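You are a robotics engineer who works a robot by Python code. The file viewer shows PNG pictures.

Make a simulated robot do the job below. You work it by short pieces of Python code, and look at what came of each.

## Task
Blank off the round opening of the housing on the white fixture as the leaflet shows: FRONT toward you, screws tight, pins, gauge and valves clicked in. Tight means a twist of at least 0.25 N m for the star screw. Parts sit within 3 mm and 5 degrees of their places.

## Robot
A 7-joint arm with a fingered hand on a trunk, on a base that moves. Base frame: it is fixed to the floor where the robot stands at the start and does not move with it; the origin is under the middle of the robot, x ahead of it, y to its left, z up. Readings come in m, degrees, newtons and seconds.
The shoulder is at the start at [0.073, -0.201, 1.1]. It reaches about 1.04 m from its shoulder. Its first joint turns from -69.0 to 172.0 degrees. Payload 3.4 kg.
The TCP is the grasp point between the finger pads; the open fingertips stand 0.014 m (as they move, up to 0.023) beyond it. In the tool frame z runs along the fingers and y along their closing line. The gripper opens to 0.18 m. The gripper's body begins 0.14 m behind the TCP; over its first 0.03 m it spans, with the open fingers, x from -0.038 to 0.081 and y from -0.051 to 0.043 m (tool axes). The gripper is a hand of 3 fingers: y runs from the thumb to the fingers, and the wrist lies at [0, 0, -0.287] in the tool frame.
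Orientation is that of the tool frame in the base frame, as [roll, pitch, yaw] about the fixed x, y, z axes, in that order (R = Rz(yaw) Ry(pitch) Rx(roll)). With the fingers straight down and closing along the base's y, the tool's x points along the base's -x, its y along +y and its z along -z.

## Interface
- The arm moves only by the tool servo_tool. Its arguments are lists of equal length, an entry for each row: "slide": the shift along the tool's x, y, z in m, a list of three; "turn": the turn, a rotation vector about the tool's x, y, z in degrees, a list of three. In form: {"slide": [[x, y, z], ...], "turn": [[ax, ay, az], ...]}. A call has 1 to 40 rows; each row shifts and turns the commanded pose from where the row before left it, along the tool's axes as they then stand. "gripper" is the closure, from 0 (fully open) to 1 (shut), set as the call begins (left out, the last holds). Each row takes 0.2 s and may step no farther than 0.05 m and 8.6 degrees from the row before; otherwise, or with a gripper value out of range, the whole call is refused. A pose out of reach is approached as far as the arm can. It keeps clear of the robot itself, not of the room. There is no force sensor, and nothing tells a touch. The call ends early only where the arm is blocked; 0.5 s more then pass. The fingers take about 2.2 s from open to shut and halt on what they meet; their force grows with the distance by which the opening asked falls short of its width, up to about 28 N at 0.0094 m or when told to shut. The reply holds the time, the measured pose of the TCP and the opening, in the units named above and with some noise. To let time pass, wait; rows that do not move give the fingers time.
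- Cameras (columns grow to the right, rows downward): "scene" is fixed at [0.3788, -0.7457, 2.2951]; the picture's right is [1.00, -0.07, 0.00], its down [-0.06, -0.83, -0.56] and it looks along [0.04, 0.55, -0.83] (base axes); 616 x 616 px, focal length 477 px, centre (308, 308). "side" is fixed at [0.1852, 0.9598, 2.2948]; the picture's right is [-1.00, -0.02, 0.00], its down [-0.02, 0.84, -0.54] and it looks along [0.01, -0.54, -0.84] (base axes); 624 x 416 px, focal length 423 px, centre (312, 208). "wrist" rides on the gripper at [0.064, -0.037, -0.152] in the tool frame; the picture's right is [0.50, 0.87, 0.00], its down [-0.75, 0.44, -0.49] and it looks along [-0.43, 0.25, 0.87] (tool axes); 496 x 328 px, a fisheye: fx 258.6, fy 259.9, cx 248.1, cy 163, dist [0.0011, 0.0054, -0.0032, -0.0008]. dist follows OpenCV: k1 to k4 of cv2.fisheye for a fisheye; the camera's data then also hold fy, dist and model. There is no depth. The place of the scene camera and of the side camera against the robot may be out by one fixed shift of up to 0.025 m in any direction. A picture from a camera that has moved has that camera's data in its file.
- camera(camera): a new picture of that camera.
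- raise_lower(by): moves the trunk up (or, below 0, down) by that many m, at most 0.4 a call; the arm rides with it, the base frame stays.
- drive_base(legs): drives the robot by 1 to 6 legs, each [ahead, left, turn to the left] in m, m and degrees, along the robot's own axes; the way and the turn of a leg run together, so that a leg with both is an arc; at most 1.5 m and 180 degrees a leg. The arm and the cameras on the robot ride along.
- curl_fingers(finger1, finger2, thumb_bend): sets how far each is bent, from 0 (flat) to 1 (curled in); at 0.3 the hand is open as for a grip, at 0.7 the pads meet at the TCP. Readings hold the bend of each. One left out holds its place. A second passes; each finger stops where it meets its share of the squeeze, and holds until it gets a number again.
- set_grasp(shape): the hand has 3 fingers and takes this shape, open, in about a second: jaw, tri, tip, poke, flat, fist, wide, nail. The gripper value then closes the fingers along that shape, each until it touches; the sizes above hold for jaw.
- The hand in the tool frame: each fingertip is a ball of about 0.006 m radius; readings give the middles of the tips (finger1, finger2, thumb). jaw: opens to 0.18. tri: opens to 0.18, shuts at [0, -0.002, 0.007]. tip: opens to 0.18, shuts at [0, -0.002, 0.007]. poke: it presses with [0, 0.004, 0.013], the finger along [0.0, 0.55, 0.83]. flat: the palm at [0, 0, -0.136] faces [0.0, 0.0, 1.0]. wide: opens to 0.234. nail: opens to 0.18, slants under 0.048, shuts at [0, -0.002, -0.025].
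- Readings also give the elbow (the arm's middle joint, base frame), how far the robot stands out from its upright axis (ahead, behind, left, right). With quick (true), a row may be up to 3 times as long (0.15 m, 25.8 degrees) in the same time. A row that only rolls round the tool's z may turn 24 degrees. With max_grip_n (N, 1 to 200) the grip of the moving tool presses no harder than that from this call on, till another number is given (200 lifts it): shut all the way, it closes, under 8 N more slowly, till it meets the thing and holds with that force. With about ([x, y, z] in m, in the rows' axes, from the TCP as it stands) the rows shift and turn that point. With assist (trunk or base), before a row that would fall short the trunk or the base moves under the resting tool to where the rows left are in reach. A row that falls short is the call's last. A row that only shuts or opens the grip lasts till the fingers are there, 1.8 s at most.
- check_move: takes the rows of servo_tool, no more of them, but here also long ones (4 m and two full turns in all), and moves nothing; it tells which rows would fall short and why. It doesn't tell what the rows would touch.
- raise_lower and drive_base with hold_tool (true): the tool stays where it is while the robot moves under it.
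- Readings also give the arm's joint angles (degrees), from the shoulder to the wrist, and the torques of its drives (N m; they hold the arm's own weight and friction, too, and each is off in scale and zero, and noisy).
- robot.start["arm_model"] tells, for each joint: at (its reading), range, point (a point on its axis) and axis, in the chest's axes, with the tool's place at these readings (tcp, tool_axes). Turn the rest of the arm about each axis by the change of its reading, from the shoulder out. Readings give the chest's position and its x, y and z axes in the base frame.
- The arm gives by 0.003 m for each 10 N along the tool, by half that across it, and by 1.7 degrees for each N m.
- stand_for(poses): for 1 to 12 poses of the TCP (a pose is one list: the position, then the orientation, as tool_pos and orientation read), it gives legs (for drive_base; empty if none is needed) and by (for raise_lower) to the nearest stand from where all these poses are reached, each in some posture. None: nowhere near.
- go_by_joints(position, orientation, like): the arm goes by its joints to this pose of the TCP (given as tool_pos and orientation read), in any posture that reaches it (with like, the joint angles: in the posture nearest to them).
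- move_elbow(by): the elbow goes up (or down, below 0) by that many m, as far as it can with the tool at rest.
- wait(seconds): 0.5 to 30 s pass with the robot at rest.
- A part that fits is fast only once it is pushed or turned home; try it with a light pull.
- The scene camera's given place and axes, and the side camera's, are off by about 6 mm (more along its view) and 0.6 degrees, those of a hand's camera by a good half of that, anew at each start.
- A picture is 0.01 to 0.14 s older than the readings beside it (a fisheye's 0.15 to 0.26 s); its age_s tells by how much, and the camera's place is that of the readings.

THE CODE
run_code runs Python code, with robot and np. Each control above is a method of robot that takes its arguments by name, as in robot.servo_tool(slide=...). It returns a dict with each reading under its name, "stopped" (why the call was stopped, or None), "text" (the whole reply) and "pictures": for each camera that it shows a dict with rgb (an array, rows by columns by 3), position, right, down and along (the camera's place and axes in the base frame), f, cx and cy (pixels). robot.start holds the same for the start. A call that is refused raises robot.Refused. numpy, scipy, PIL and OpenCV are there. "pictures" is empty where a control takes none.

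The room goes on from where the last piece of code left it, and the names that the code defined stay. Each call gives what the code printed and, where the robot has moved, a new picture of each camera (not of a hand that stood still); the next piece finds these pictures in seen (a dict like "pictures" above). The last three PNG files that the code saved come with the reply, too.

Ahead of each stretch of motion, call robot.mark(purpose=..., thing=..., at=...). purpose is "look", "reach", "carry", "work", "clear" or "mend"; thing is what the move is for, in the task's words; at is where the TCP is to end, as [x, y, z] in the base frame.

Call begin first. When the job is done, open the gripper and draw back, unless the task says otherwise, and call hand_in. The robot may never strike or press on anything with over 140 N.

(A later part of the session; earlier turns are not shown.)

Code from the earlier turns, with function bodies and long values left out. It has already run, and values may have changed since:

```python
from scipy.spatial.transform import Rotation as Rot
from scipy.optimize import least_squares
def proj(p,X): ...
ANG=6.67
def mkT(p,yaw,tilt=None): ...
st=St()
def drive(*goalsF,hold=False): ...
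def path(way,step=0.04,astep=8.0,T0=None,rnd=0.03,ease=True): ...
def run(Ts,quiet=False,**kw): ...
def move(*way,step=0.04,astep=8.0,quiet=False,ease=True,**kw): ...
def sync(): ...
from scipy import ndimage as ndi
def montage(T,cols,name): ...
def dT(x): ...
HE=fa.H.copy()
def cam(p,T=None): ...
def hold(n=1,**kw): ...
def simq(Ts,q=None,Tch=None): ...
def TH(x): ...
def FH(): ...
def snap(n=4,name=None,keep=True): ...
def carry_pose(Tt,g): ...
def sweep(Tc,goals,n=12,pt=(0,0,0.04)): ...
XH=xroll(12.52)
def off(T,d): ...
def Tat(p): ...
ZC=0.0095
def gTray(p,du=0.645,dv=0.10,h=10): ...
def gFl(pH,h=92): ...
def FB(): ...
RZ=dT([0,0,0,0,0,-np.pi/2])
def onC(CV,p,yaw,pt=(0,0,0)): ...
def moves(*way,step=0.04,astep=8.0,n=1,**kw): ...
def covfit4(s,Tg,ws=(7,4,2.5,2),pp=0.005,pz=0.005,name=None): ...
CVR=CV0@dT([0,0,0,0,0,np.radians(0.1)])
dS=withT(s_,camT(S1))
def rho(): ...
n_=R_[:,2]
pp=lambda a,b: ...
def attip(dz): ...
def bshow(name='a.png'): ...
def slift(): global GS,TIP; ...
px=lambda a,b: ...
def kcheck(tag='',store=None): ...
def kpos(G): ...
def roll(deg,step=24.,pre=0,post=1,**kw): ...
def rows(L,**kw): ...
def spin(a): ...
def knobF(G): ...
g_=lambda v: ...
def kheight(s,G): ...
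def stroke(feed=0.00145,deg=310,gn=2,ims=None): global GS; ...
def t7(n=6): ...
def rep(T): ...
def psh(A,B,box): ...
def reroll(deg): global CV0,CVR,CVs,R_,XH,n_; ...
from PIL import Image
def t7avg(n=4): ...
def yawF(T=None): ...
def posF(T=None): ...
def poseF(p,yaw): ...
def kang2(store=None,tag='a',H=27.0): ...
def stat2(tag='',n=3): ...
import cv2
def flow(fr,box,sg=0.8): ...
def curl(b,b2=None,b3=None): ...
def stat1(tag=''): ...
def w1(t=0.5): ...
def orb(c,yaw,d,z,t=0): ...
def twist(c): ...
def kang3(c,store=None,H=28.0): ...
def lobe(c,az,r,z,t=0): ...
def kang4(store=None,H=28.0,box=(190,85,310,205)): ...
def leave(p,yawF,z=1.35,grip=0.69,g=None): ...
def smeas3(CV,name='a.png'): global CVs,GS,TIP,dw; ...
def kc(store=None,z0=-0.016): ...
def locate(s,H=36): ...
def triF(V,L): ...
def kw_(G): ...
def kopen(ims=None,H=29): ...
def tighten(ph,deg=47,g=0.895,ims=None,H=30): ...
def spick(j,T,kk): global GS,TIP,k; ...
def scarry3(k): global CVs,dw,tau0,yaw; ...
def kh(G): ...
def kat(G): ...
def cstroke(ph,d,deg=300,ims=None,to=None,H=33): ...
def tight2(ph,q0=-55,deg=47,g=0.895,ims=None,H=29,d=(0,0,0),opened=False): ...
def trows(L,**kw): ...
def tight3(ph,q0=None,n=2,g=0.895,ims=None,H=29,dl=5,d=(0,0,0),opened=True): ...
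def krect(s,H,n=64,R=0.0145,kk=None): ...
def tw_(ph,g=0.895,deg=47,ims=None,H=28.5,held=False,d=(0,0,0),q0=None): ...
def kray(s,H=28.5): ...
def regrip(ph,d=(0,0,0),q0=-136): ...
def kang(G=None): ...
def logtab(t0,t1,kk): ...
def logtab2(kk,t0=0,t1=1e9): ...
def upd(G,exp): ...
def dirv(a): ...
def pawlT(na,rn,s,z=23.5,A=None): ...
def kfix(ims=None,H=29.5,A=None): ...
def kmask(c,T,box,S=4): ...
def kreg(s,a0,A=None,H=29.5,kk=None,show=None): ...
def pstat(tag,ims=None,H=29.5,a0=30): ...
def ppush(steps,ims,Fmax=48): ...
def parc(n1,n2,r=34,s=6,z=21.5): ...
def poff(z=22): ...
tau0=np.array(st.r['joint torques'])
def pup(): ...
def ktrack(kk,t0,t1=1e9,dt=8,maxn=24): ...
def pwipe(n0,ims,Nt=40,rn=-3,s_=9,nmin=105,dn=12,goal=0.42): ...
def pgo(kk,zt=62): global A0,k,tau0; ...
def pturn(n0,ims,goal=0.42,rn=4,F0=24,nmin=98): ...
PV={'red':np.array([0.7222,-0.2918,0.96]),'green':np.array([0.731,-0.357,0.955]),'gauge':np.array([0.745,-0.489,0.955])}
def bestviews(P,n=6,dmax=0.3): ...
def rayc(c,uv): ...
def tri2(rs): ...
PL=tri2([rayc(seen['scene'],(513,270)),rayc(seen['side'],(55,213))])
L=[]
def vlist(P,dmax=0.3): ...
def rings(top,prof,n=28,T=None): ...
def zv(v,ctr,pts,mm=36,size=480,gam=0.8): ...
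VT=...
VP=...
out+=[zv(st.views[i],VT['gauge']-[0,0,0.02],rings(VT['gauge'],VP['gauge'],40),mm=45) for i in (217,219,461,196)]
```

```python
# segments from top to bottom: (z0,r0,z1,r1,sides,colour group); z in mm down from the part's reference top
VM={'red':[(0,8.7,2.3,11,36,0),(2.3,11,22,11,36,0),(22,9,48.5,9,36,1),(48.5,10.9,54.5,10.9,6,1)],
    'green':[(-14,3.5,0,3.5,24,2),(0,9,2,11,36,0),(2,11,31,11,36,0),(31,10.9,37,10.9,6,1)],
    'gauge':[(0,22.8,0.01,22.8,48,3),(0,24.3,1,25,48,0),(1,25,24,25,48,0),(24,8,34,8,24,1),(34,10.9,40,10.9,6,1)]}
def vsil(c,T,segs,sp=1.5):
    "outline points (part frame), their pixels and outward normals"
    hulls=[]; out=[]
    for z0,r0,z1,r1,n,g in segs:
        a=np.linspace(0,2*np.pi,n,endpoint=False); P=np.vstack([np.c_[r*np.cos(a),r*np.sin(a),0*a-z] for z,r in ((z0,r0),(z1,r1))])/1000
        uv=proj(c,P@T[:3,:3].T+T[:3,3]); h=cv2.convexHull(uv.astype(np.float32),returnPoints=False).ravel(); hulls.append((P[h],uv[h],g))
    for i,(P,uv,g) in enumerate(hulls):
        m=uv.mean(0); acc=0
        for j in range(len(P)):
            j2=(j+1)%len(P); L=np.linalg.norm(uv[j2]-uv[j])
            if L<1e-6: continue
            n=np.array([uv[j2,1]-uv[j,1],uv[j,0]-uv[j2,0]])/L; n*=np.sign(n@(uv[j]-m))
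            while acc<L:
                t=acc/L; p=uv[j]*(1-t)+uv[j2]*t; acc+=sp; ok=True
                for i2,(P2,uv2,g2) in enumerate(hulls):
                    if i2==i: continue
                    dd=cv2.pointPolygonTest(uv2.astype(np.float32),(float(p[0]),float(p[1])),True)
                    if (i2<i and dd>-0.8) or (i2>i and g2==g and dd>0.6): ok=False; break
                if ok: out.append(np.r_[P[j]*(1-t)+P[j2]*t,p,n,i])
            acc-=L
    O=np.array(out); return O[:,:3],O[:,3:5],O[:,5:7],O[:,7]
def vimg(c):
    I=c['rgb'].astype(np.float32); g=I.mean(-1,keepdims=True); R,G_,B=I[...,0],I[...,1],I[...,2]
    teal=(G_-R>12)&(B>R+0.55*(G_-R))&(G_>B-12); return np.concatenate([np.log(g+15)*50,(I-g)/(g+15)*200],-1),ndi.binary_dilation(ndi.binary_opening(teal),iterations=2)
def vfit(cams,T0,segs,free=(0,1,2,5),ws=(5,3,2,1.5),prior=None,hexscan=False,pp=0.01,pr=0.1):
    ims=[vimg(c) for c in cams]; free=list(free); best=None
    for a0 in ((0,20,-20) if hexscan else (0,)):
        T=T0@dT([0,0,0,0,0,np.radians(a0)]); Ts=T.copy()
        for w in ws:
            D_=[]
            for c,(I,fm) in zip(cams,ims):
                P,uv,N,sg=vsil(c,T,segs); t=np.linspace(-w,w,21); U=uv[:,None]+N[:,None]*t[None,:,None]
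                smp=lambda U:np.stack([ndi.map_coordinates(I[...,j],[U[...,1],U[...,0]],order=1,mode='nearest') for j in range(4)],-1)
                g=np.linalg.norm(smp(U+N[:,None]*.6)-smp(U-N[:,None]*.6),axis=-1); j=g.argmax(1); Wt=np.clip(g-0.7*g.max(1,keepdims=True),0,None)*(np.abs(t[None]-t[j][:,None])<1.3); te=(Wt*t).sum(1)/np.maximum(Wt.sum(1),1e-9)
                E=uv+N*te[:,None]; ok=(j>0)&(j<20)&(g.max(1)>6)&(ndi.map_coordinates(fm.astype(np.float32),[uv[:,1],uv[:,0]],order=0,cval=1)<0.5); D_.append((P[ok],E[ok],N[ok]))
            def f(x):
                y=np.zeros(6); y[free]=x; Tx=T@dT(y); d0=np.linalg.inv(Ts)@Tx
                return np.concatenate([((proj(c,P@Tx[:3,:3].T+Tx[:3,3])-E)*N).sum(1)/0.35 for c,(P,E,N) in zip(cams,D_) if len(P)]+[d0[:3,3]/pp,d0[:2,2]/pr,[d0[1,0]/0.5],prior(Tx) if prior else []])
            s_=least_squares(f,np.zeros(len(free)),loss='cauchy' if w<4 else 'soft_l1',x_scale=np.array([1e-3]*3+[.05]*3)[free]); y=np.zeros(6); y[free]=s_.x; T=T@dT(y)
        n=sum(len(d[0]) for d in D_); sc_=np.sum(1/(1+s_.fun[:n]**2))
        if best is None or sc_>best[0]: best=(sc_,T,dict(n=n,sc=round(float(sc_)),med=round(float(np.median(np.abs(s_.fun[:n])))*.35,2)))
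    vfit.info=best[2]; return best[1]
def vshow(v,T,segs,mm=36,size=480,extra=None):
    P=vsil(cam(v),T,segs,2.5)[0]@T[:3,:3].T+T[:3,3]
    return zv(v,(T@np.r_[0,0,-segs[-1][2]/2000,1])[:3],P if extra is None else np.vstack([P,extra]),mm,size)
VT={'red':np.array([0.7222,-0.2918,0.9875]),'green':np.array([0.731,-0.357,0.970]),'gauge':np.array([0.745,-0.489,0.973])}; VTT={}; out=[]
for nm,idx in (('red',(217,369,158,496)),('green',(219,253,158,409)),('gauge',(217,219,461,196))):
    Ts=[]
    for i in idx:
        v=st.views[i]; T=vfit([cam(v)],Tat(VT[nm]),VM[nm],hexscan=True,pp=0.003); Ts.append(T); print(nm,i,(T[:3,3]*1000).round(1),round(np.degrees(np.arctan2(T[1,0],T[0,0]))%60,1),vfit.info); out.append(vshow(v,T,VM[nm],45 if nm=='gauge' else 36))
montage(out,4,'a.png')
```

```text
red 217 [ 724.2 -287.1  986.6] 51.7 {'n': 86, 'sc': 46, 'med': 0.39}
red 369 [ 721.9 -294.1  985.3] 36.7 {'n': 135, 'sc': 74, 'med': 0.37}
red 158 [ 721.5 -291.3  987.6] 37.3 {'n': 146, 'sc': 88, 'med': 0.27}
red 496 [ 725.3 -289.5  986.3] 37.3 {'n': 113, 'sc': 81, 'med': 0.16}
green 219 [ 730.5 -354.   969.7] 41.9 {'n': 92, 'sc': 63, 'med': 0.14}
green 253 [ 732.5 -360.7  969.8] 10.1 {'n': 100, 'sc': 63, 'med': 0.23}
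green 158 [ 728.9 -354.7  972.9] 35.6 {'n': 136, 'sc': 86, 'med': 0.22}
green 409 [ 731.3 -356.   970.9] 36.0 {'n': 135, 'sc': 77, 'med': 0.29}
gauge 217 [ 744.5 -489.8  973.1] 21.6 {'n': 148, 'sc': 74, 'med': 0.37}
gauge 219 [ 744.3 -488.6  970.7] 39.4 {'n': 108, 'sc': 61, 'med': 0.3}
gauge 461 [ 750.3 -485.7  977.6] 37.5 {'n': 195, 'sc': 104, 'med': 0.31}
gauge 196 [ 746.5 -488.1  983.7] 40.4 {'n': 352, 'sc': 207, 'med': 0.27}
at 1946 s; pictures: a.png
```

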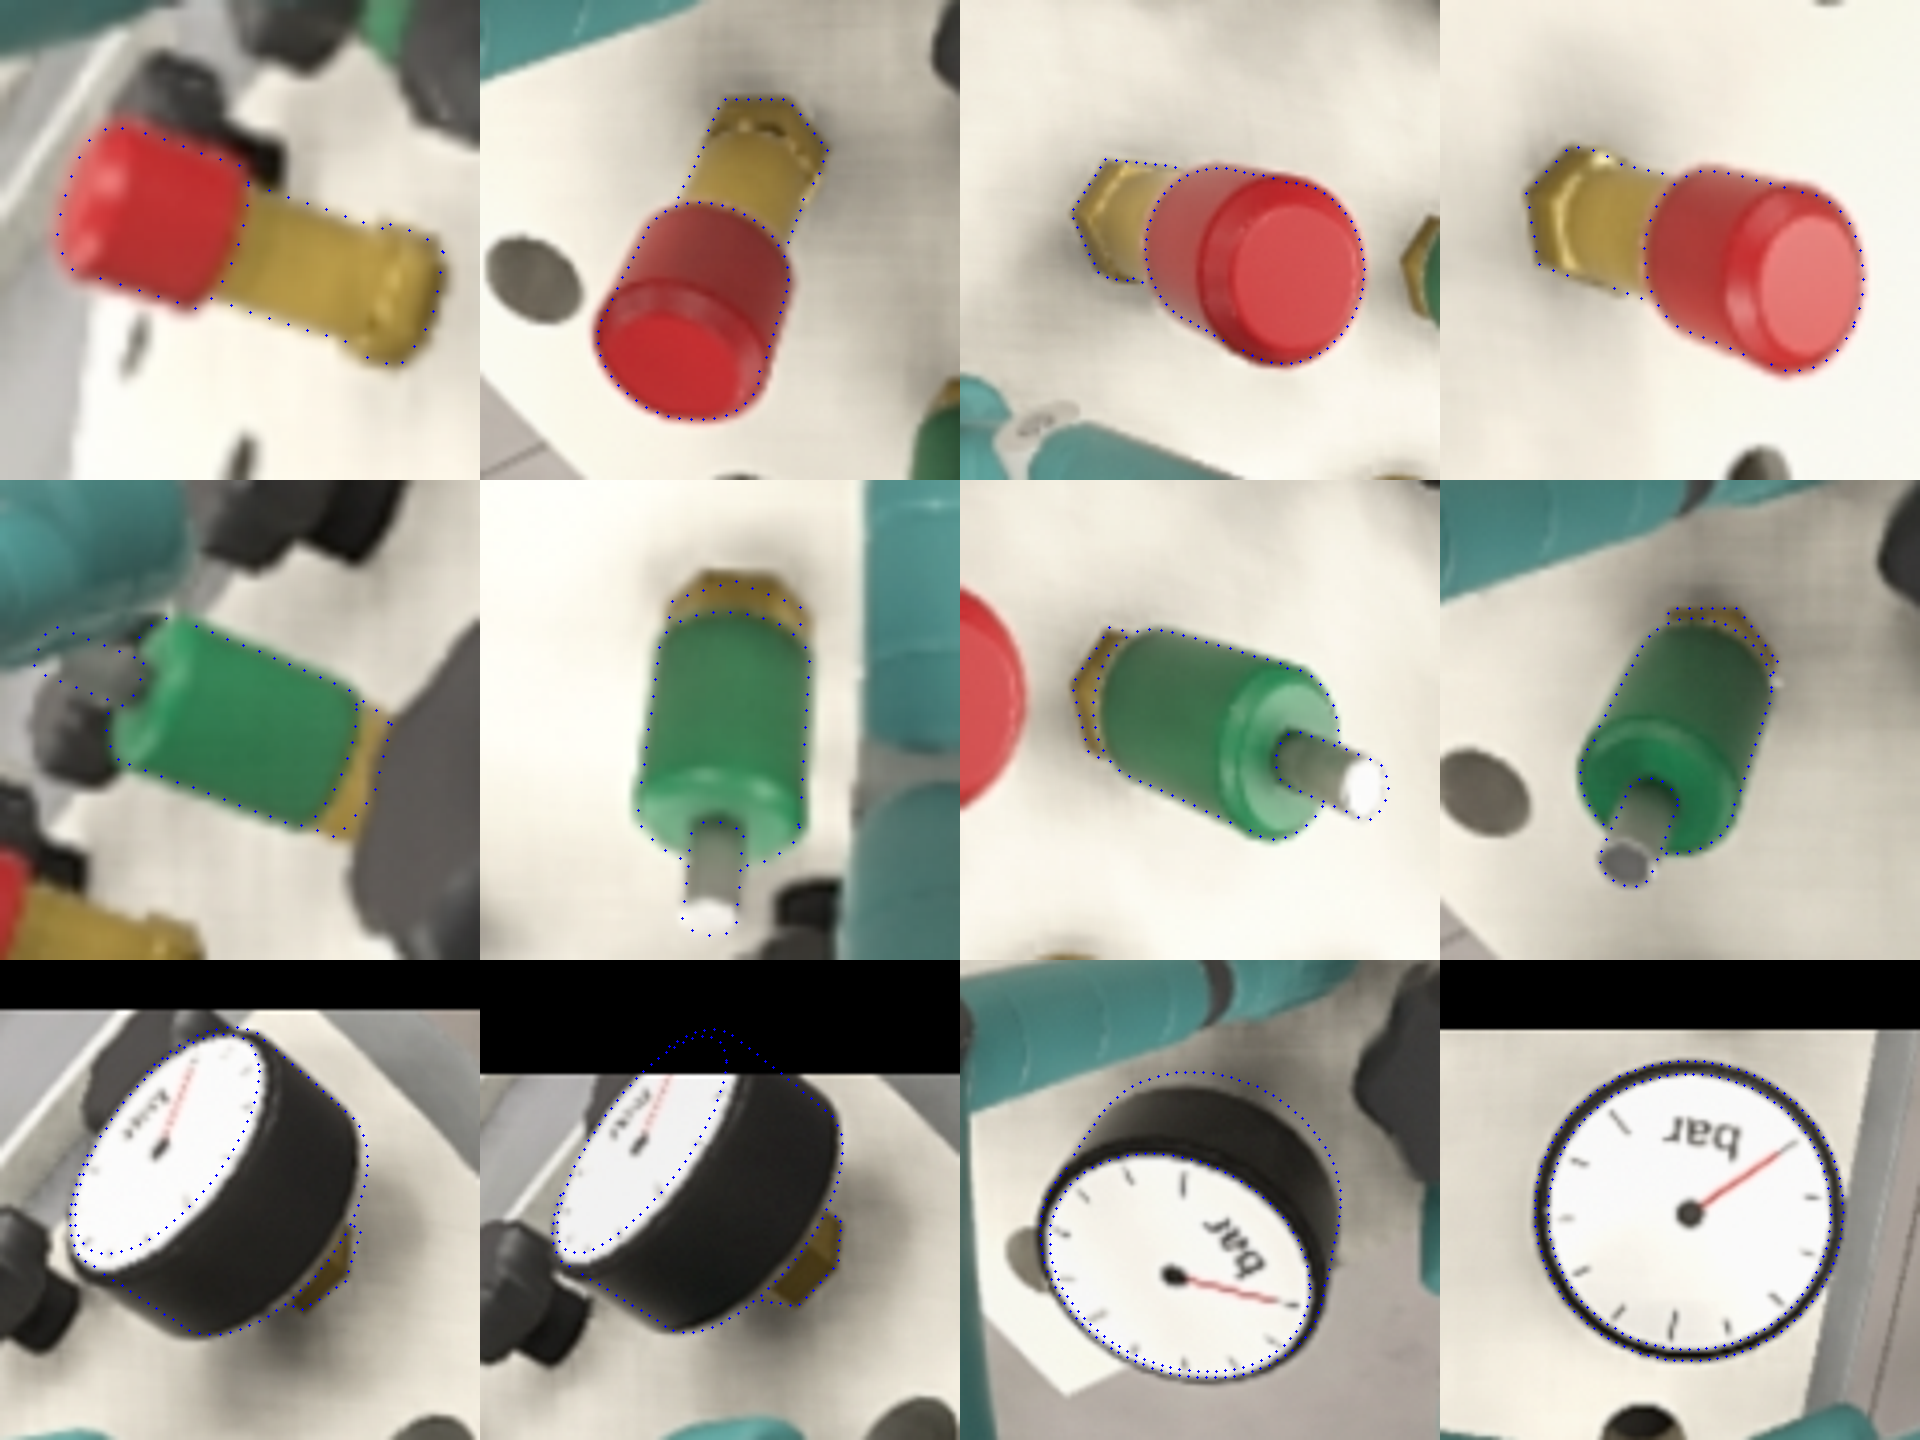

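```python
MK={'red':(lambda p:[(0,p[0]-2.3,2.3,p[0],36,0),(2.3,p[0],p[1],p[0],36,0),(p[1],p[2],p[3]-6,p[2],36,1),(p[3]-6,p[4],p[3],p[4],6,1)],[11,22,9,54.5,10.9]),
    'green':(lambda p:[(-p[2],p[5],0,p[5],24,2),(0,p[0]-2,2,p[0],36,0),(2,p[0],p[1],p[0],36,0),(p[1],p[4],p[3],p[4],6,1)],[11,31,14,37,10.9,3.5]),
    'gauge':(lambda p:[(p[4],p[2],p[4]+0.01,p[2],48,3),(0,p[0]-0.7,1,p[0],48,0),(1,p[0],p[1],p[0],48,0),(p[1],8,p[3]-6,8,24,1),(p[3]-6,10.9,p[3],10.9,6,1)],[25.5,24,23.5,41,0.])}
def vbundle(nm,idx):
    mk,p=MK[nm]; p=np.array(p,float); p00=p.copy(); cams=[cam(st.views[i]) for i in idx]; ims=[vimg(c) for c in cams]; X=np.zeros((len(idx),3))
    def TT(p,x):
        T=Tat(np.r_[VT[nm][:2],0.9325+p[3]/1000]+x/1000); T[:3,:3]=Rot.from_euler('z',ANG+30,degrees=True).as_matrix(); return T
    for w in (6,4,3,2,1.5,1.5):
        segs=mk(p); S_=np.array(segs); D_=[]
        for c,(I,fm),x in zip(cams,ims,X):
            P,uv,N,sg=vsil(c,TT(p,x),segs); sg=sg.astype(int); t=np.linspace(-w,w,21); U=uv[:,None]+N[:,None]*t[None,:,None]
            smp=lambda U:np.stack([ndi.map_coordinates(I[...,j],[U[...,1],U[...,0]],order=1,mode='nearest') for j in range(4)],-1)
            g=np.linalg.norm(smp(U+N[:,None]*.6)-smp(U-N[:,None]*.6),axis=-1); j=g.argmax(1); Wt=np.clip(g-0.7*g.max(1,keepdims=True),0,None)*(np.abs(t[None]-t[j][:,None])<1.3); te=(Wt*t).sum(1)/np.maximum(Wt.sum(1),1e-9)
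            ok=(j>0)&(j<20)&(g.max(1)>6)&(ndi.map_coordinates(fm.astype(np.float32),[uv[:,1],uv[:,0]],order=0,cval=1)<0.5)
            tt=(-P[:,2]*1000-S_[sg,0])/(S_[sg,2]-S_[sg,0]); u=P[:,:2]*1000/(S_[sg,1]*(1-tt)+S_[sg,3]*tt)[:,None]; D_.append((sg[ok],tt[ok],u[ok],(uv+N*te[:,None])[ok],N[ok]))
        def f(z):
            p=z[:len(p00)]; Xs=z[len(p00):].reshape(-1,3); S_=np.array(mk(p)); r=[]
            for c,(sg,tt,u,E,N),x in zip(cams,D_,Xs):
                T=TT(p,x); P=np.c_[u*(S_[sg,1]*(1-tt)+S_[sg,3]*tt)[:,None],-(S_[sg,0]*(1-tt)+S_[sg,2]*tt)]/1000; r.append(((proj(c,P@T[:3,:3].T+T[:3,3])-E)*N).sum(1)/0.35)
            return np.concatenate(r+[(Xs/[3,3,0.6]).ravel(),(p-p00)/3])
        s_=least_squares(f,np.r_[p,X.ravel()],loss='soft_l1'); p=s_.x[:len(p00)]; X=s_.x[len(p00):].reshape(-1,3)
    print(nm,p.round(2),'med',np.median(np.abs(s_.fun)).round(2)); print(X.round(1).tolist()); VM[nm]=mk(p); VTT[nm]=TT(p,np.r_[np.median(X[:,:2],axis=0),0])
    return [vshow(st.views[i],TT(p,x),VM[nm],45 if nm=='gauge' else 36,380) for i,x in zip(idx,X)]
out=vbundle('red',(217,369,158,496,409))+vbundle('green',(219,253,158,409,460))+vbundle('gauge',(217,184,461,196,460))
montage(out,5,'a.png')
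```

```text
red [11.36 20.21  8.35 53.78 10.68] med 0.44
[[0.8, 2.5, 0.3], [0.5, -1.8, -0.6], [-0.7, 0.7, 1.0], [2.6, 1.9, 0.0], [0.8, 0.7, -0.0]]
green [11.14 29.76 12.87 38.39 10.53  3.76] med 0.55
[[-1.6, 1.7, -1.5], [0.4, -2.0, -0.4], [-2.0, 0.6, 0.4], [-0.1, 0.6, -0.1], [2.7, -0.5, 1.9]]
gauge [26.78 17.98 24.79 36.74 -2.27] med 0.43
[[1.1, 1.0, -0.4], [1.9, 1.3, 0.2], [0.1, -0.9, -0.3], [0.6, 0.0, 1.9], [2.6, 0.3, -0.4]]
at 1946 s; pictures: a.png
```

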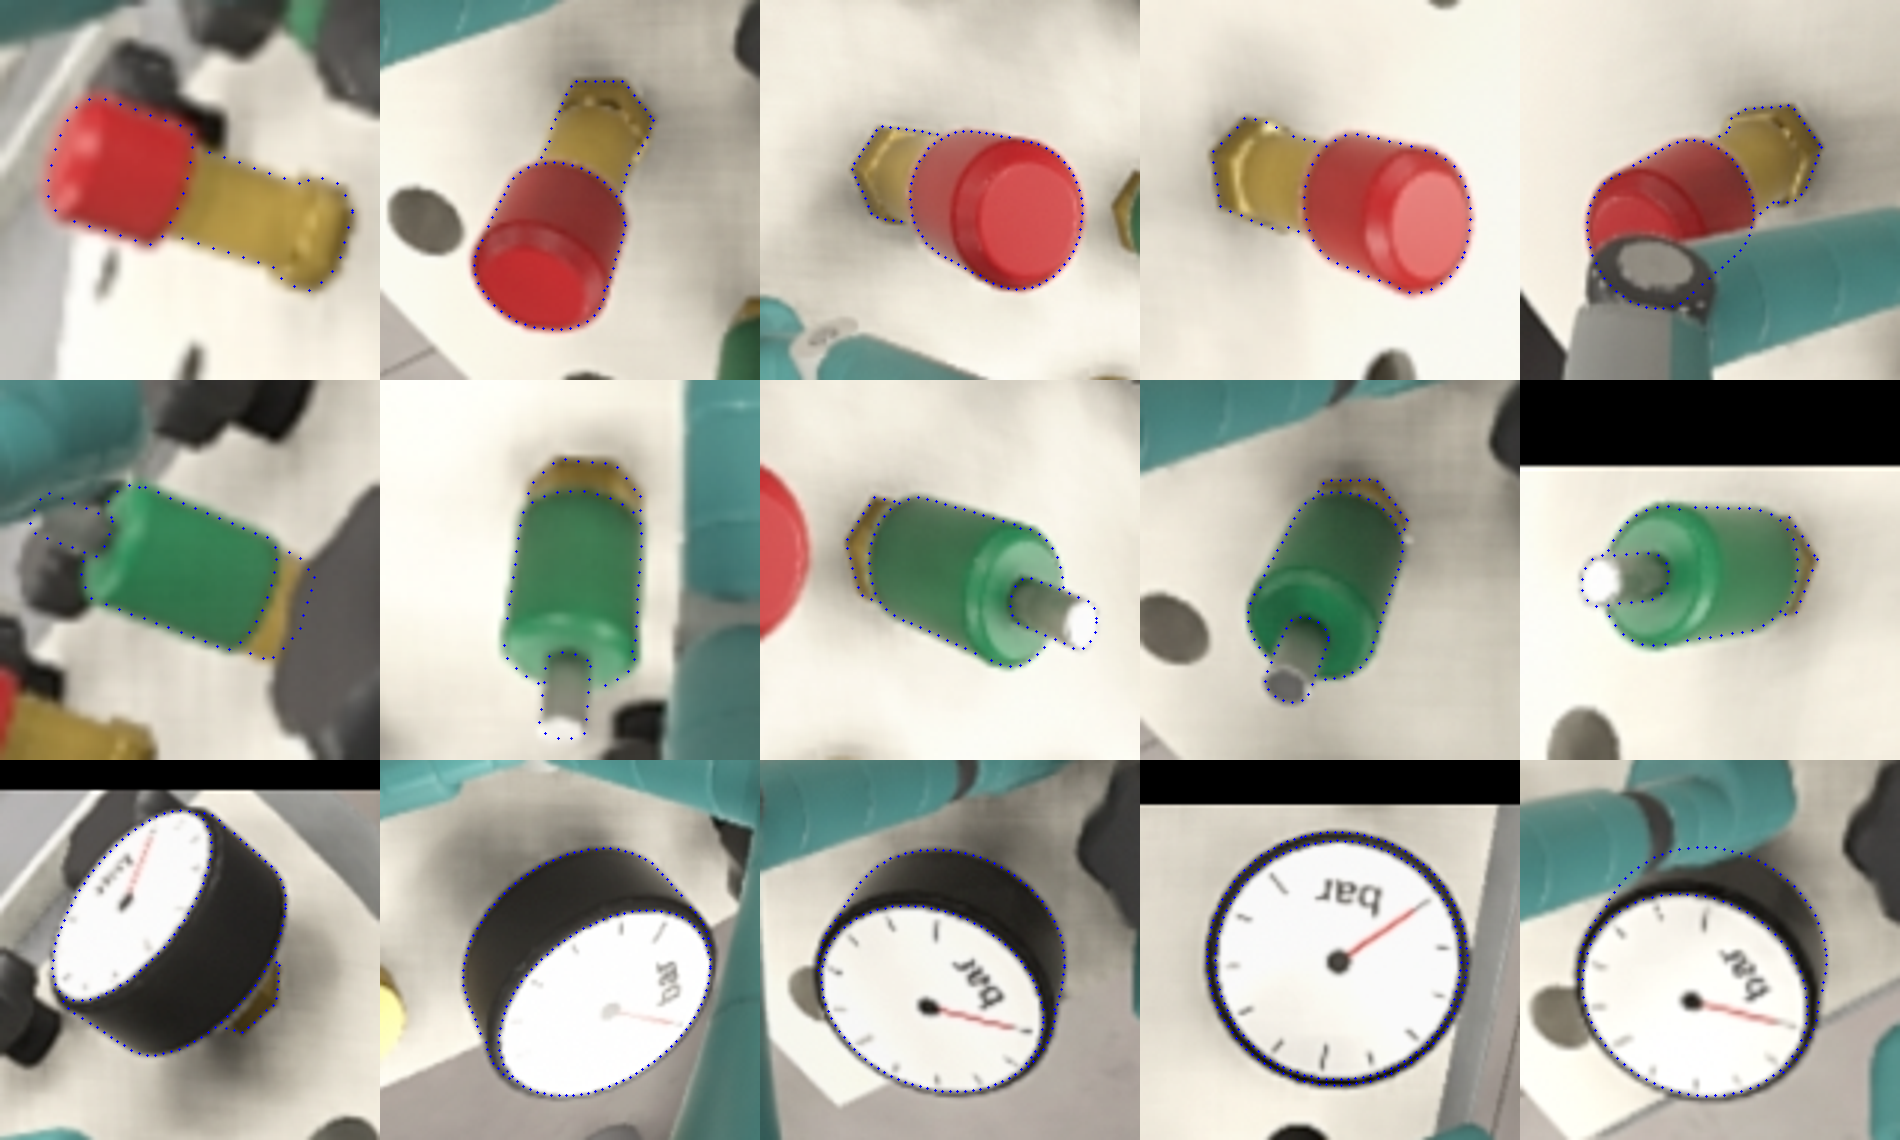

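```python
def vover(nm,yawF=30,hz=0.022,grip=0.76):
    global tau0
    p=VTT[nm][:3,3]; yw=yawF+ANG; robot.mark(purpose='reach',thing=VN[nm],at=[round(float(p[0]),3),round(float(p[1]),3),round(float(p[2]-0.02),3)])
    if st.r['shape']!='jaw': st.r=robot.set_grasp(shape='jaw')
    drive(gTray(p)); sync(); zt=p[2]+hz
    moves(mkT([p[0],p[1],zt+0.06],yw),mkT([p[0],p[1],zt],yw),gripper=grip,max_grip_n=200,step=0.04,n=3); tau0=np.array(st.r['joint torques'])
    s=snap(3,'over '+nm); T=vfit([cam(s)],VTT[nm],VM[nm],pp=0.004,prior=lambda T:[(T[2,3]-p[2])/0.001]); G=np.linalg.inv(s['T'])@T
    print('vs map',((T[:3,3]-p)*1000).round(1),'in tool',(G[:3,3]*1000).round(1),vfit.info,st.r['joint angles']); Image.fromarray(vshow(s,T,VM[nm],45,700)).save('a.png'); return T
VN={'red':'red valve','green':'green valve','gauge':'gauge'}
def leave2(p,yawF,thing,z=1.35,up=0.04,**kw):
    g=gTray(p); T1=st.T.copy(); T1[:3,3]+=n_*up; Tc=carry_pose(mkT([p[0],p[1],z],yawF+ANG),g)
    q=simq(path([T1,Tc])); print('q7',q[0,6].round(),q[-1,6].round(),'err',q[:,7].max().round(2),'end',Tc[:3,3].round(3)); sw=sweep(Tc,[g],8); print(sw[:,3].max().round(3),sw[:,4].max().round(3))
    if q[:,7].max()>1 or abs(q[:,6]).max()>168 or sw[:,3].max()>-0.28 or sw[:,4].max()>0.52: return False
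    robot.mark(purpose='clear',thing=thing,at=[round(float(x),3) for x in Tc[:3,3]]); move(T1,Tc,quiet=True,**kw); return True
if leave2(VTT['red'][:3,3],30,'star screw'): T=vover('red')
```

```text
q7 67.0 -83.0 err 0.0 end [-0.072  0.731  1.35 ]
-0.354 0.379
base F [ 0.0159 -1.0111] 9.43 None
vs map [-1.  -3.  -1.7] in tool [-2.6  1.8 23.7] {'n': 92, 'sc': 67, 'med': 0.16} [87.2, 37.7, -99.1, 70.2, -88.7, 79.0, -77.9]
at 1959 s; pictures: scene, wrist, side, a.png
```

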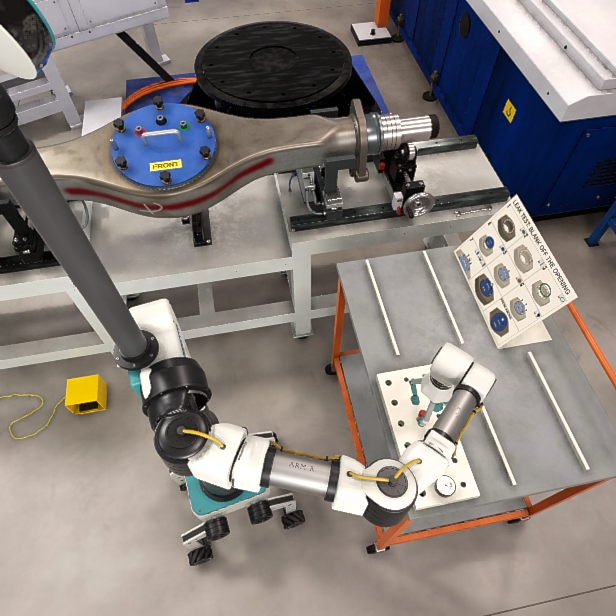

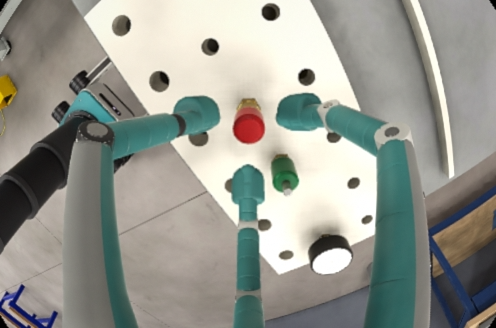

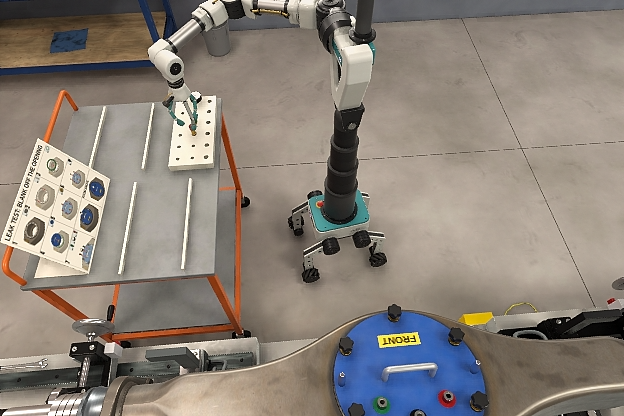

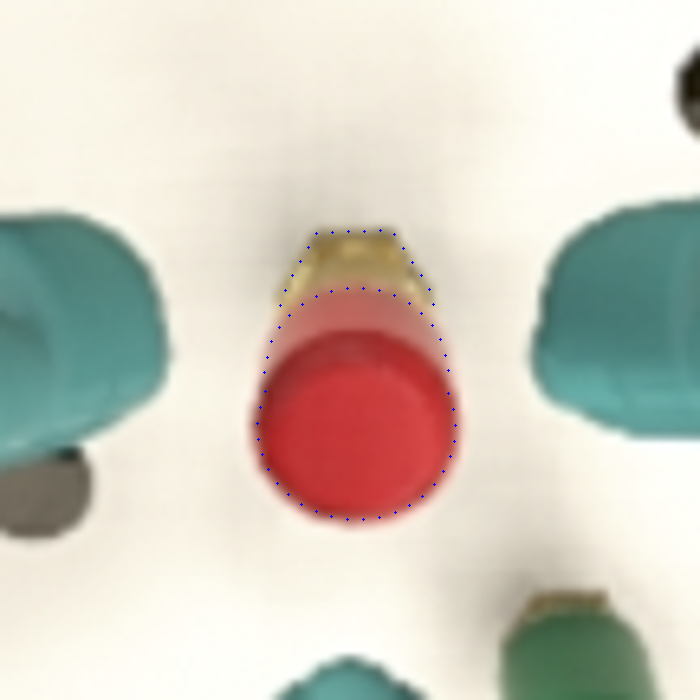

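```python
def vheld(s,nm,G0,free=(0,1,2,3,4,5),pz=0.004,zt=0.007):
    "pose of the held part; its axis passes between the fingertips"
    ctr=np.array(s['rd']['fingertips']).mean(0)*[0.5,0.5,1]; Ti=np.linalg.inv(s['T'])
    def pr(T):
        G=Ti@T; p=G[:3,3]+G[:3,2]*(ctr[2]-G[2,3])/G[2,2]; return np.r_[(p[:2]-ctr[:2]-vheld.o)/0.0007,(G[2,3]-G0[2,3])/pz]
    T=vfit([cam(s)],s['T']@G0,VM[nm],free=free,prior=pr,pp=0.02,pr=0.06); G=Ti@T; L=VM[nm][-1][2]/1000
    print('  top in tool',(G[:3,3]*1000).round(1),'hex foot',((G@[0,0,-L,1])[:3]*1000).round(1),'tilt',np.degrees(-G[:2,2]).round(1),vfit.info,'rho',rho()); return T,G
vheld.o=np.array([0,0.0005])
def vdown(nm,T,zt,grip=0.78):
    x,y=st.T[:2,3]+0.8*(T[:2,3]-st.T[:2,3]); T0=st.T.copy(); T0[:3,3]=[x,y,zt]
    run([off(T0,[0,0,dz]) for dz in (0.028,0.016,0.006,0,0,0)],quiet=True,gripper=grip)
    s=snap(2,'at '+nm); p=VTT[nm][:3,3]; T=vfit([cam(s)],T,VM[nm],pp=0.004,prior=lambda T:[(T[2,3]-p[2])/0.0006]); G=np.linalg.inv(s['T'])@T; print('at: in tool',(G[:3,3]*1000).round(1),vfit.info,FB().round(1)); return s,T,G
s,T,G=vdown('red',T,0.9665); ims=[vshow(s,T,VM['red'],45)]
if np.hypot(*G[:2,3])<0.003:
    hold(4,gripper=0.95,max_grip_n=6,quiet=True); print(rho(),FB().round(1),st.r['grip_width'])
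    if rho().mean()>17: hold(2,quiet=True); print(rho())
    s=snap(2,'grip red'); T,G=vheld(s,'red',G); ims.append(vshow(s,T,VM['red'],45))
montage(ims,3,'a.png')
```

```text
at: in tool [  1.   -1.1 -19.9] {'n': 115, 'sc': 89, 'med': 0.13} [ 0.1 -0.   0.3]
[14.4 12.6 12.3] [ 0.2  0.2 -1.3] 0.0156
  top in tool [  2.    0.5 -23.4] hex foot [ 0.9 -0.5 30.4] tilt [-1.2 -1.1] {'n': 86, 'sc': 60, 'med': 0.17} rho [14.4 12.6 12.3]
at 1962 s; pictures: scene, wrist, side, a.png
```

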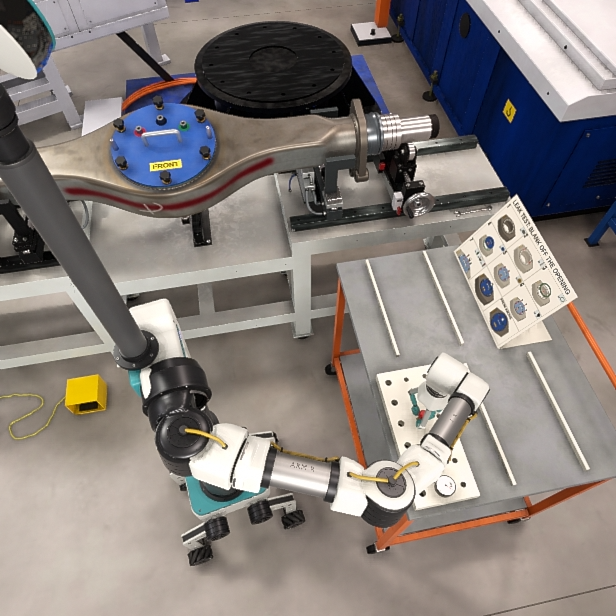

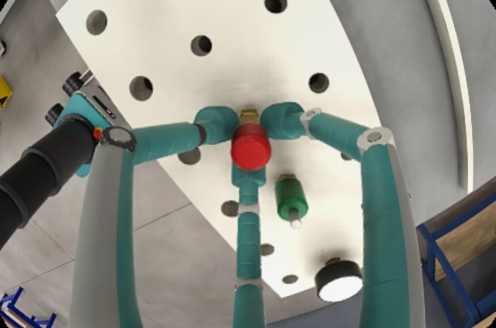

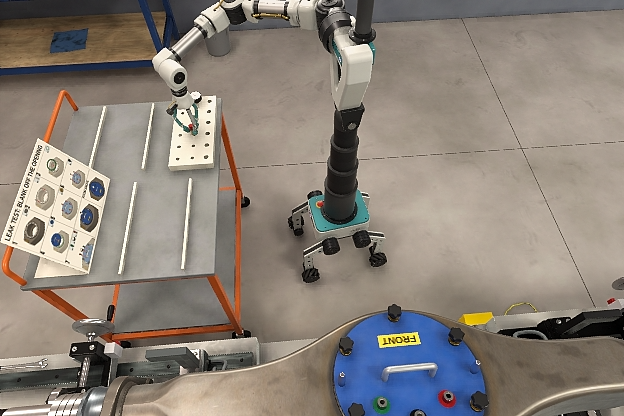

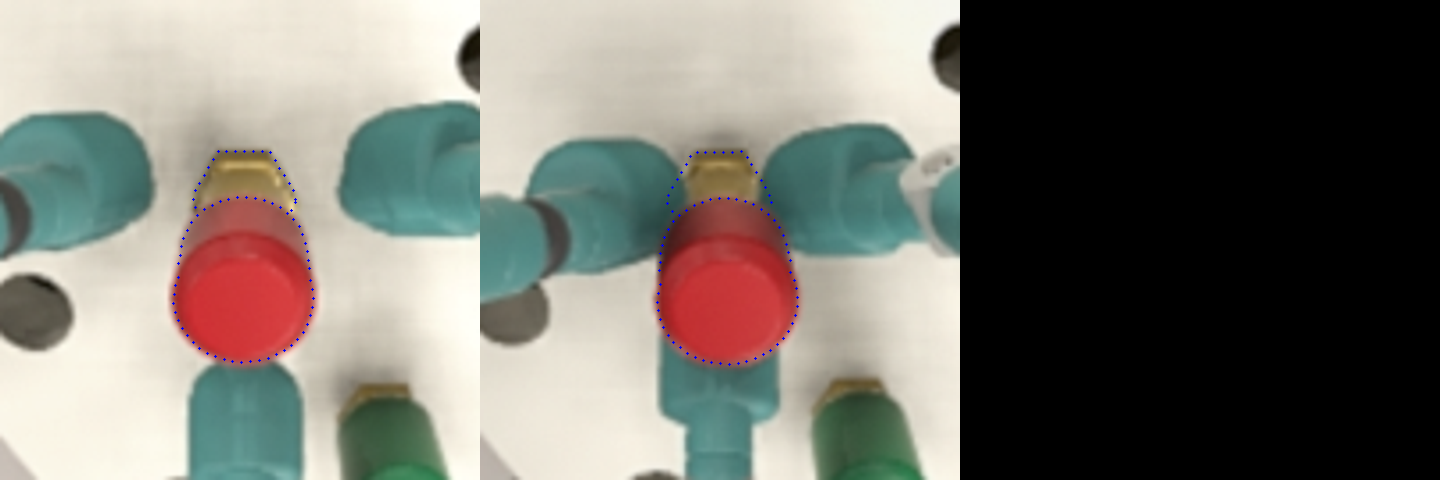

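```python
SK={'red':np.array([-0.080,0.062]),'gauge':np.array([0,0.100]),'green':np.array([0.080,0.062])}
def sockB(nm,z=0.018): return (CVR@RZ@np.r_[SK[nm],z,1])[:3]
robot.mark(purpose='carry',thing='red valve',at=[round(float(x),3) for x in sockB('red',0.05)])
T0=st.T.copy(); run([off(T0,[0,0,dz]) for dz in (0.004,0.010,0.018,0.028,0.04,0.05,0.05,0.05,0.05)],quiet=True); print(FB().round(1))
s=snap(4,'red lifted'); T,G=vheld(s,'red',G); montage([vshow(s,T,VM['red'],45,700),zv(s,T[:3,3]-[0,0,0.04],None,45,700)],2,'a.png'); print(sockB('red'),(TH(XH)@np.r_[SK['red'],ZC+0.018,1])[:3])
```

```text
[ 0.4  0.4 -2.1]
  top in tool [  1.7   1.6 -23.4] hex foot [ 1.1 -1.2 30.3] tilt [-0.6 -3. ] {'n': 84, 'sc': 54, 'med': 0.26} rho [14.4 11.7 12.3]
[-0.1452  0.767   1.2047] [-0.1451  0.7672  1.2047]
at 1964 s; pictures: scene, wrist, side, a.png
```

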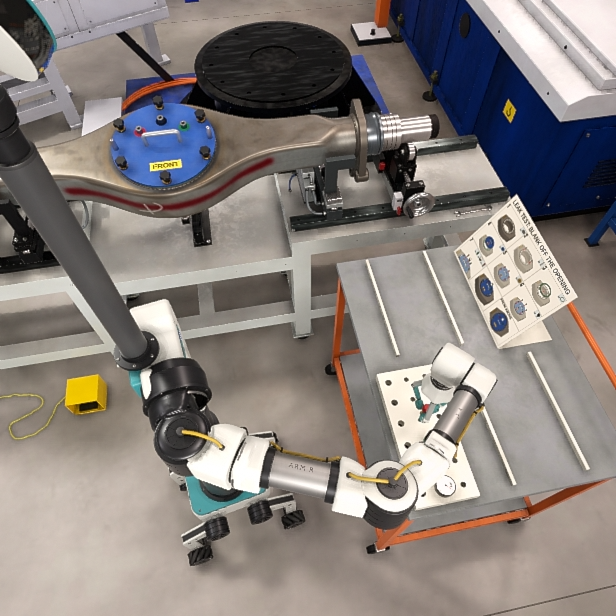

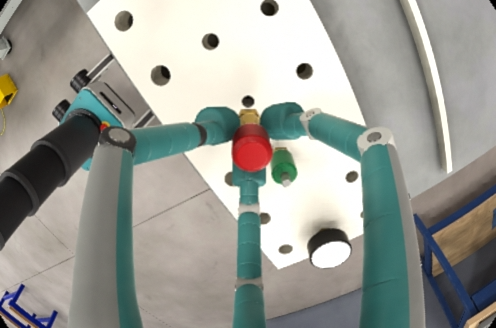

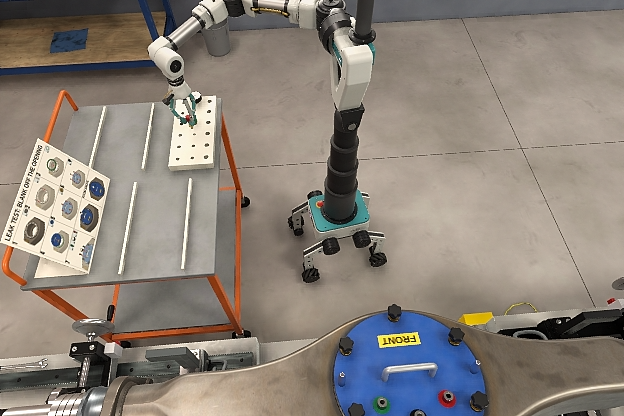

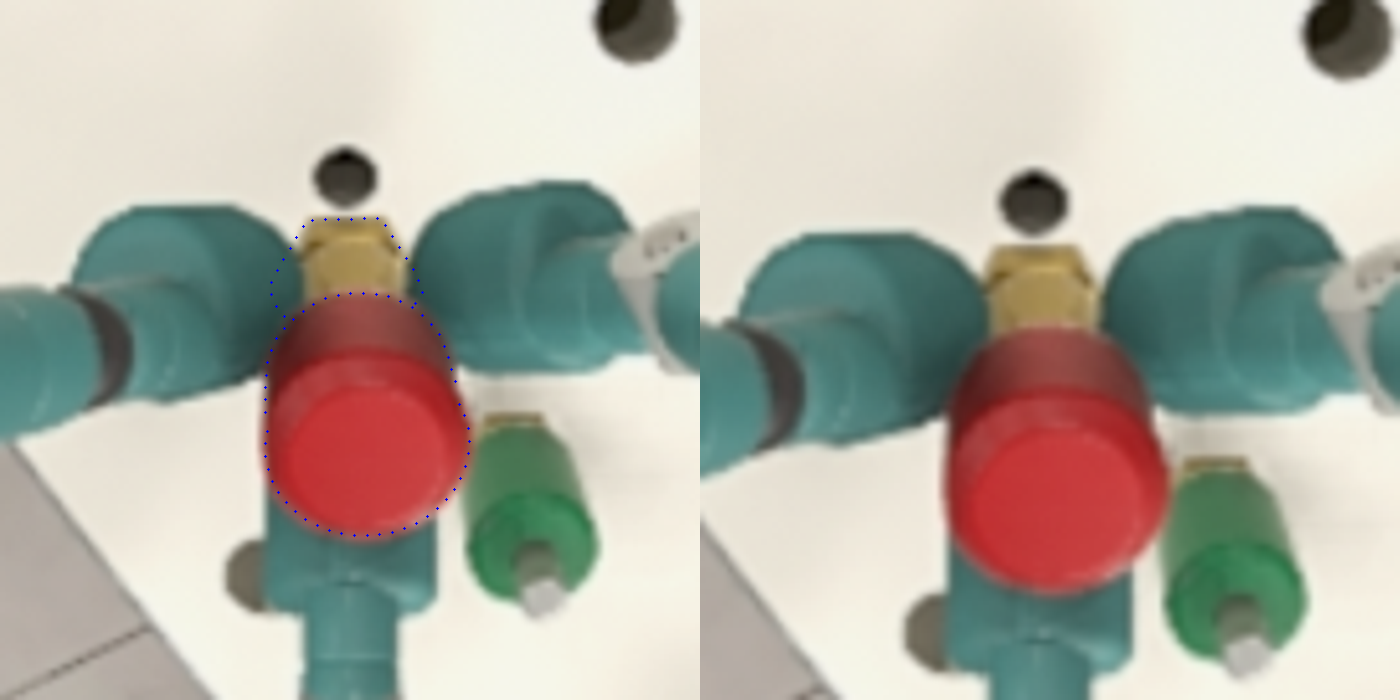

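```python
def vscale(nm,sat):
    "scale the model so that a free fit in the tray view gives the tray's height"
    p=VTT[nm][:3,3]; c=cam(sat)
    for it in range(2):
        T=vfit([c],VTT[nm],VM[nm],pp=0.02); f=(c['position'][2]-p[2])/(c['position'][2]-T[2,3]); VM[nm]=[(z0,r0*f,z1,r1*f,n,g) for z0,r0,z1,r1,n,g in VM[nm]]; print('scale',round(f,4),(T[:3,3]-p).round(4),vfit.info)
sat=[v for v in st.views if v['name']=='at red'][-1]; vscale('red',sat)
G[2,3]=-0.0205
for nm_ in ('grip red','red lifted'):
    s=[v for v in st.views if v['name']==nm_][-1]; T,G=vheld(s,'red',G,pz=0.0015)
def vpose(CV,nm,G,h,yaw,d=(0,0)):
    "tool pose that holds the part square to the cover, its hex foot h above the socket's top"
    L=VM[nm][-1][2]/1000; foot=(G@[0,0,-L,1])[:3]; T=onC(CV,np.r_[SK[nm]+np.array(d),0.018+h],yaw,(0,0,0)); P=T[:3,3].copy()
    ax=T[:3,:3]@G[:3,2]; T[:3,:3]=Rot.align_vectors([n_],[ax])[0].as_matrix()@T[:3,:3]; T[:3,3]=P-T[:3,:3]@foot; return T
def vcarry(nm,G,yaw,h=0.034):
    global tau0
    g=gFl(np.r_[SK[nm],ZC]); Th=vpose(CVR,nm,G,0.075,yaw); move(off(st.T,[0,0,0.02]),carry_pose(Th,g),step=0.04,quiet=True); print(rho(),st.r['joint angles'],Th[:3,3].round(3))
    sw=sweep(st.T,[g],8,pt=(0,0,0.045))
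    if sw[:,3].max()>-0.28 or sw[:,4].max()>0.52 or sw[:,2].min()<1.25: print(sw); return False
    drive(g); sync(); moves(vpose(CVR,nm,G,h,yaw),step=0.025,n=4); tau0=np.array(st.r['joint torques']); return True
GV=G.copy(); yawV=120; print(np.degrees(-GV[:2,2]))
if np.abs(np.degrees(GV[:2,2])).max()<6 and vcarry('red',GV,yawV):
    s=snap(4,'red hover'); covfit4.skip=[1,3,5,7,9,11]; CVs=covfit4(s,CVR,pp=0.003,pz=0.0003); T,G=vheld(s,'red',GV,pz=0.0015)
    sp=(CVs@RZ@np.c_[rings(np.r_[SK['red'],0.018],[(0,11.5),(0,5.6),(18,20)]),np.ones(84)].T).T[:,:3]
    montage([vshow(s,T,VM['red'],50,800,sp),zv(s,(T@[0,0,-0.027,1])[:3],None,50,800)],2,'a.png')
```

```text
scale 1.0012 [-0.0006 -0.0009  0.0002] {'n': 114, 'sc': 89, 'med': 0.12}
scale 1.0002 [-0.0006 -0.0009  0.    ] {'n': 115, 'sc': 89, 'med': 0.13}
  top in tool [  1.9   0.6 -23.1] hex foot [ 0.7 -0.5 30.7] tilt [-1.2 -1.1] {'n': 82, 'sc': 59, 'med': 0.15} rho [14.4 11.7 12.3]
  top in tool [  1.6   1.6 -23.4] hex foot [ 1.1 -1.1 30.3] tilt [-0.5 -2.9] {'n': 89, 'sc': 55, 'med': 0.26} rho [14.4 11.7 12.3]
[-0.5366 -2.9454]
[14.4 11.7 12.3] [110.6, 30.6, -92.6, 69.0, -87.7, 94.1, -80.1] [-0.142  0.743  1.307]
base F [-0.1922 -0.6563] 91.33 None
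  cover [2.4 2.8 1.8] turn -0.27 n [141, 19, 25] med 0.07
  top in tool [  2.9   0.5 -25.2] hex foot [ 2.1  0.2 28.6] tilt [-0.8 -0.3] {'n': 80, 'sc': 57, 'med': 0.13} rho [15.3 13.5 12.3]
at 1972 s; pictures: scene, wrist, side, a.png
```

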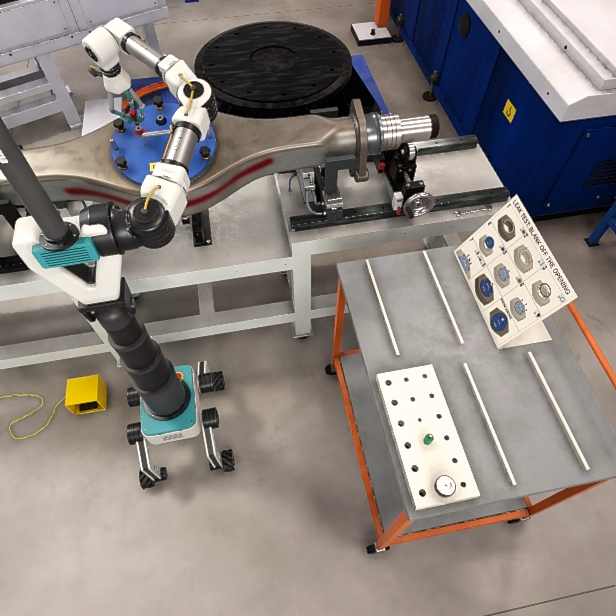

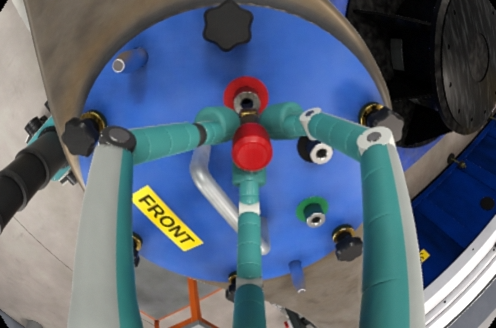

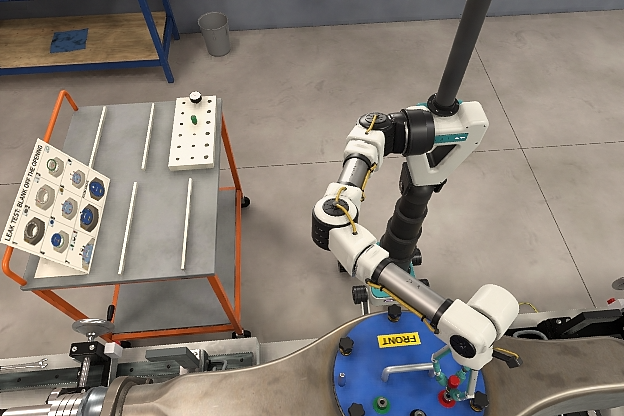

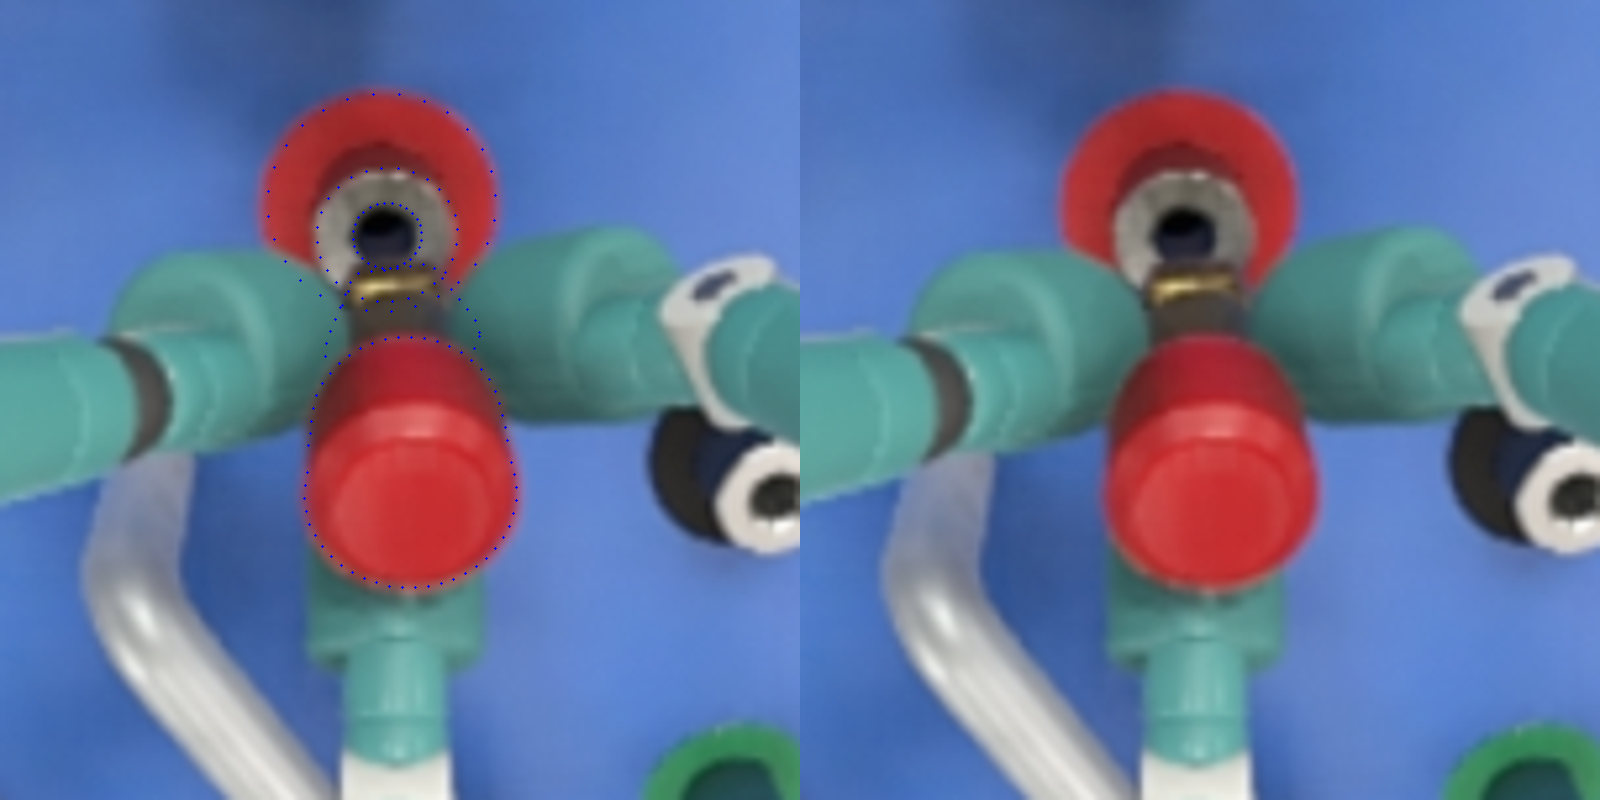

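```python
SKM=[(0,5.6,0.01,5.6,24,0),(0,11.5,0.02,11.5,36,1),(17.6,21,18,21,48,2)]
def vmeas(nm,name,G0,pz=0.001,sock=True):
    global CVs,GV,dS
    s=snap(4,name); CVs=covfit4(s,CVs,pp=0.002,pz=0.0003); T,G=vheld(s,nm,G0,pz=pz); GV=G; L=VM[nm][-1][2]/1000
    Ci=np.linalg.inv(CVs@RZ); Tc=Ci@T; foot=(Tc@[0,0,-L,1])[:3]-np.r_[SK[nm],0.018]; tip=(Tc@[0,0,-L-0.012,1])[:3]-np.r_[SK[nm],0.018]
    print('  foot off',(foot*1000).round(1),'stem tip off',(tip*1000).round(1),'lean',np.degrees(Tc[:2,2]).round(1),'F',FH().round(1))
    sp=(CVs@RZ@np.c_[rings(np.r_[SK[nm],0.018],[(0,11.5),(0,5.6),(18,21)]),np.ones(84)].T).T[:,:3]; mm=50 if nm=='gauge' else 42
    montage([vshow(s,T,VM[nm],mm,800,sp),zv(s,(T@[0,0,-L/2,1])[:3],None,mm,800,0.6)],2,'a.png'); vmeas.foot=foot; vmeas.tip=tip; vmeas.lean=np.degrees(Tc[:2,2]); return T,G
GV[2,3]=-0.0235; T,G=vheld(s,'red',GV,pz=0.0006); GV=G
moves(vpose(CVs,'red',GV,0.0175,yawV),step=0.008,n=4); T,G=vmeas('red','red low',GV,pz=0.0006)
```

```text
top in tool [  2.8   0.5 -25.2] hex foot [ 2.2  0.3 28.6] tilt [-0.7 -0.2] {'n': 82, 'sc': 59, 'med': 0.16} rho [15.3 13.5 12.3]
  cover [1.3 3.3 0.9] turn -0.27 n [136, 17, 27] med 0.14
  top in tool [  3.4  -0.1 -26.5] hex foot [ 2.2  0.4 27.3] tilt [-1.3  0.6] {'n': 80, 'sc': 52, 'med': 0.22} rho [13.4 10.8 12.3]
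  foot off [ 0.5  1.2 19.7] stem tip off [0.7 1.1 7.7] lean [-0.9  0.3] F [0.4 0.1 0.4]
at 1974 s; pictures: scene, wrist, side, a.png
```

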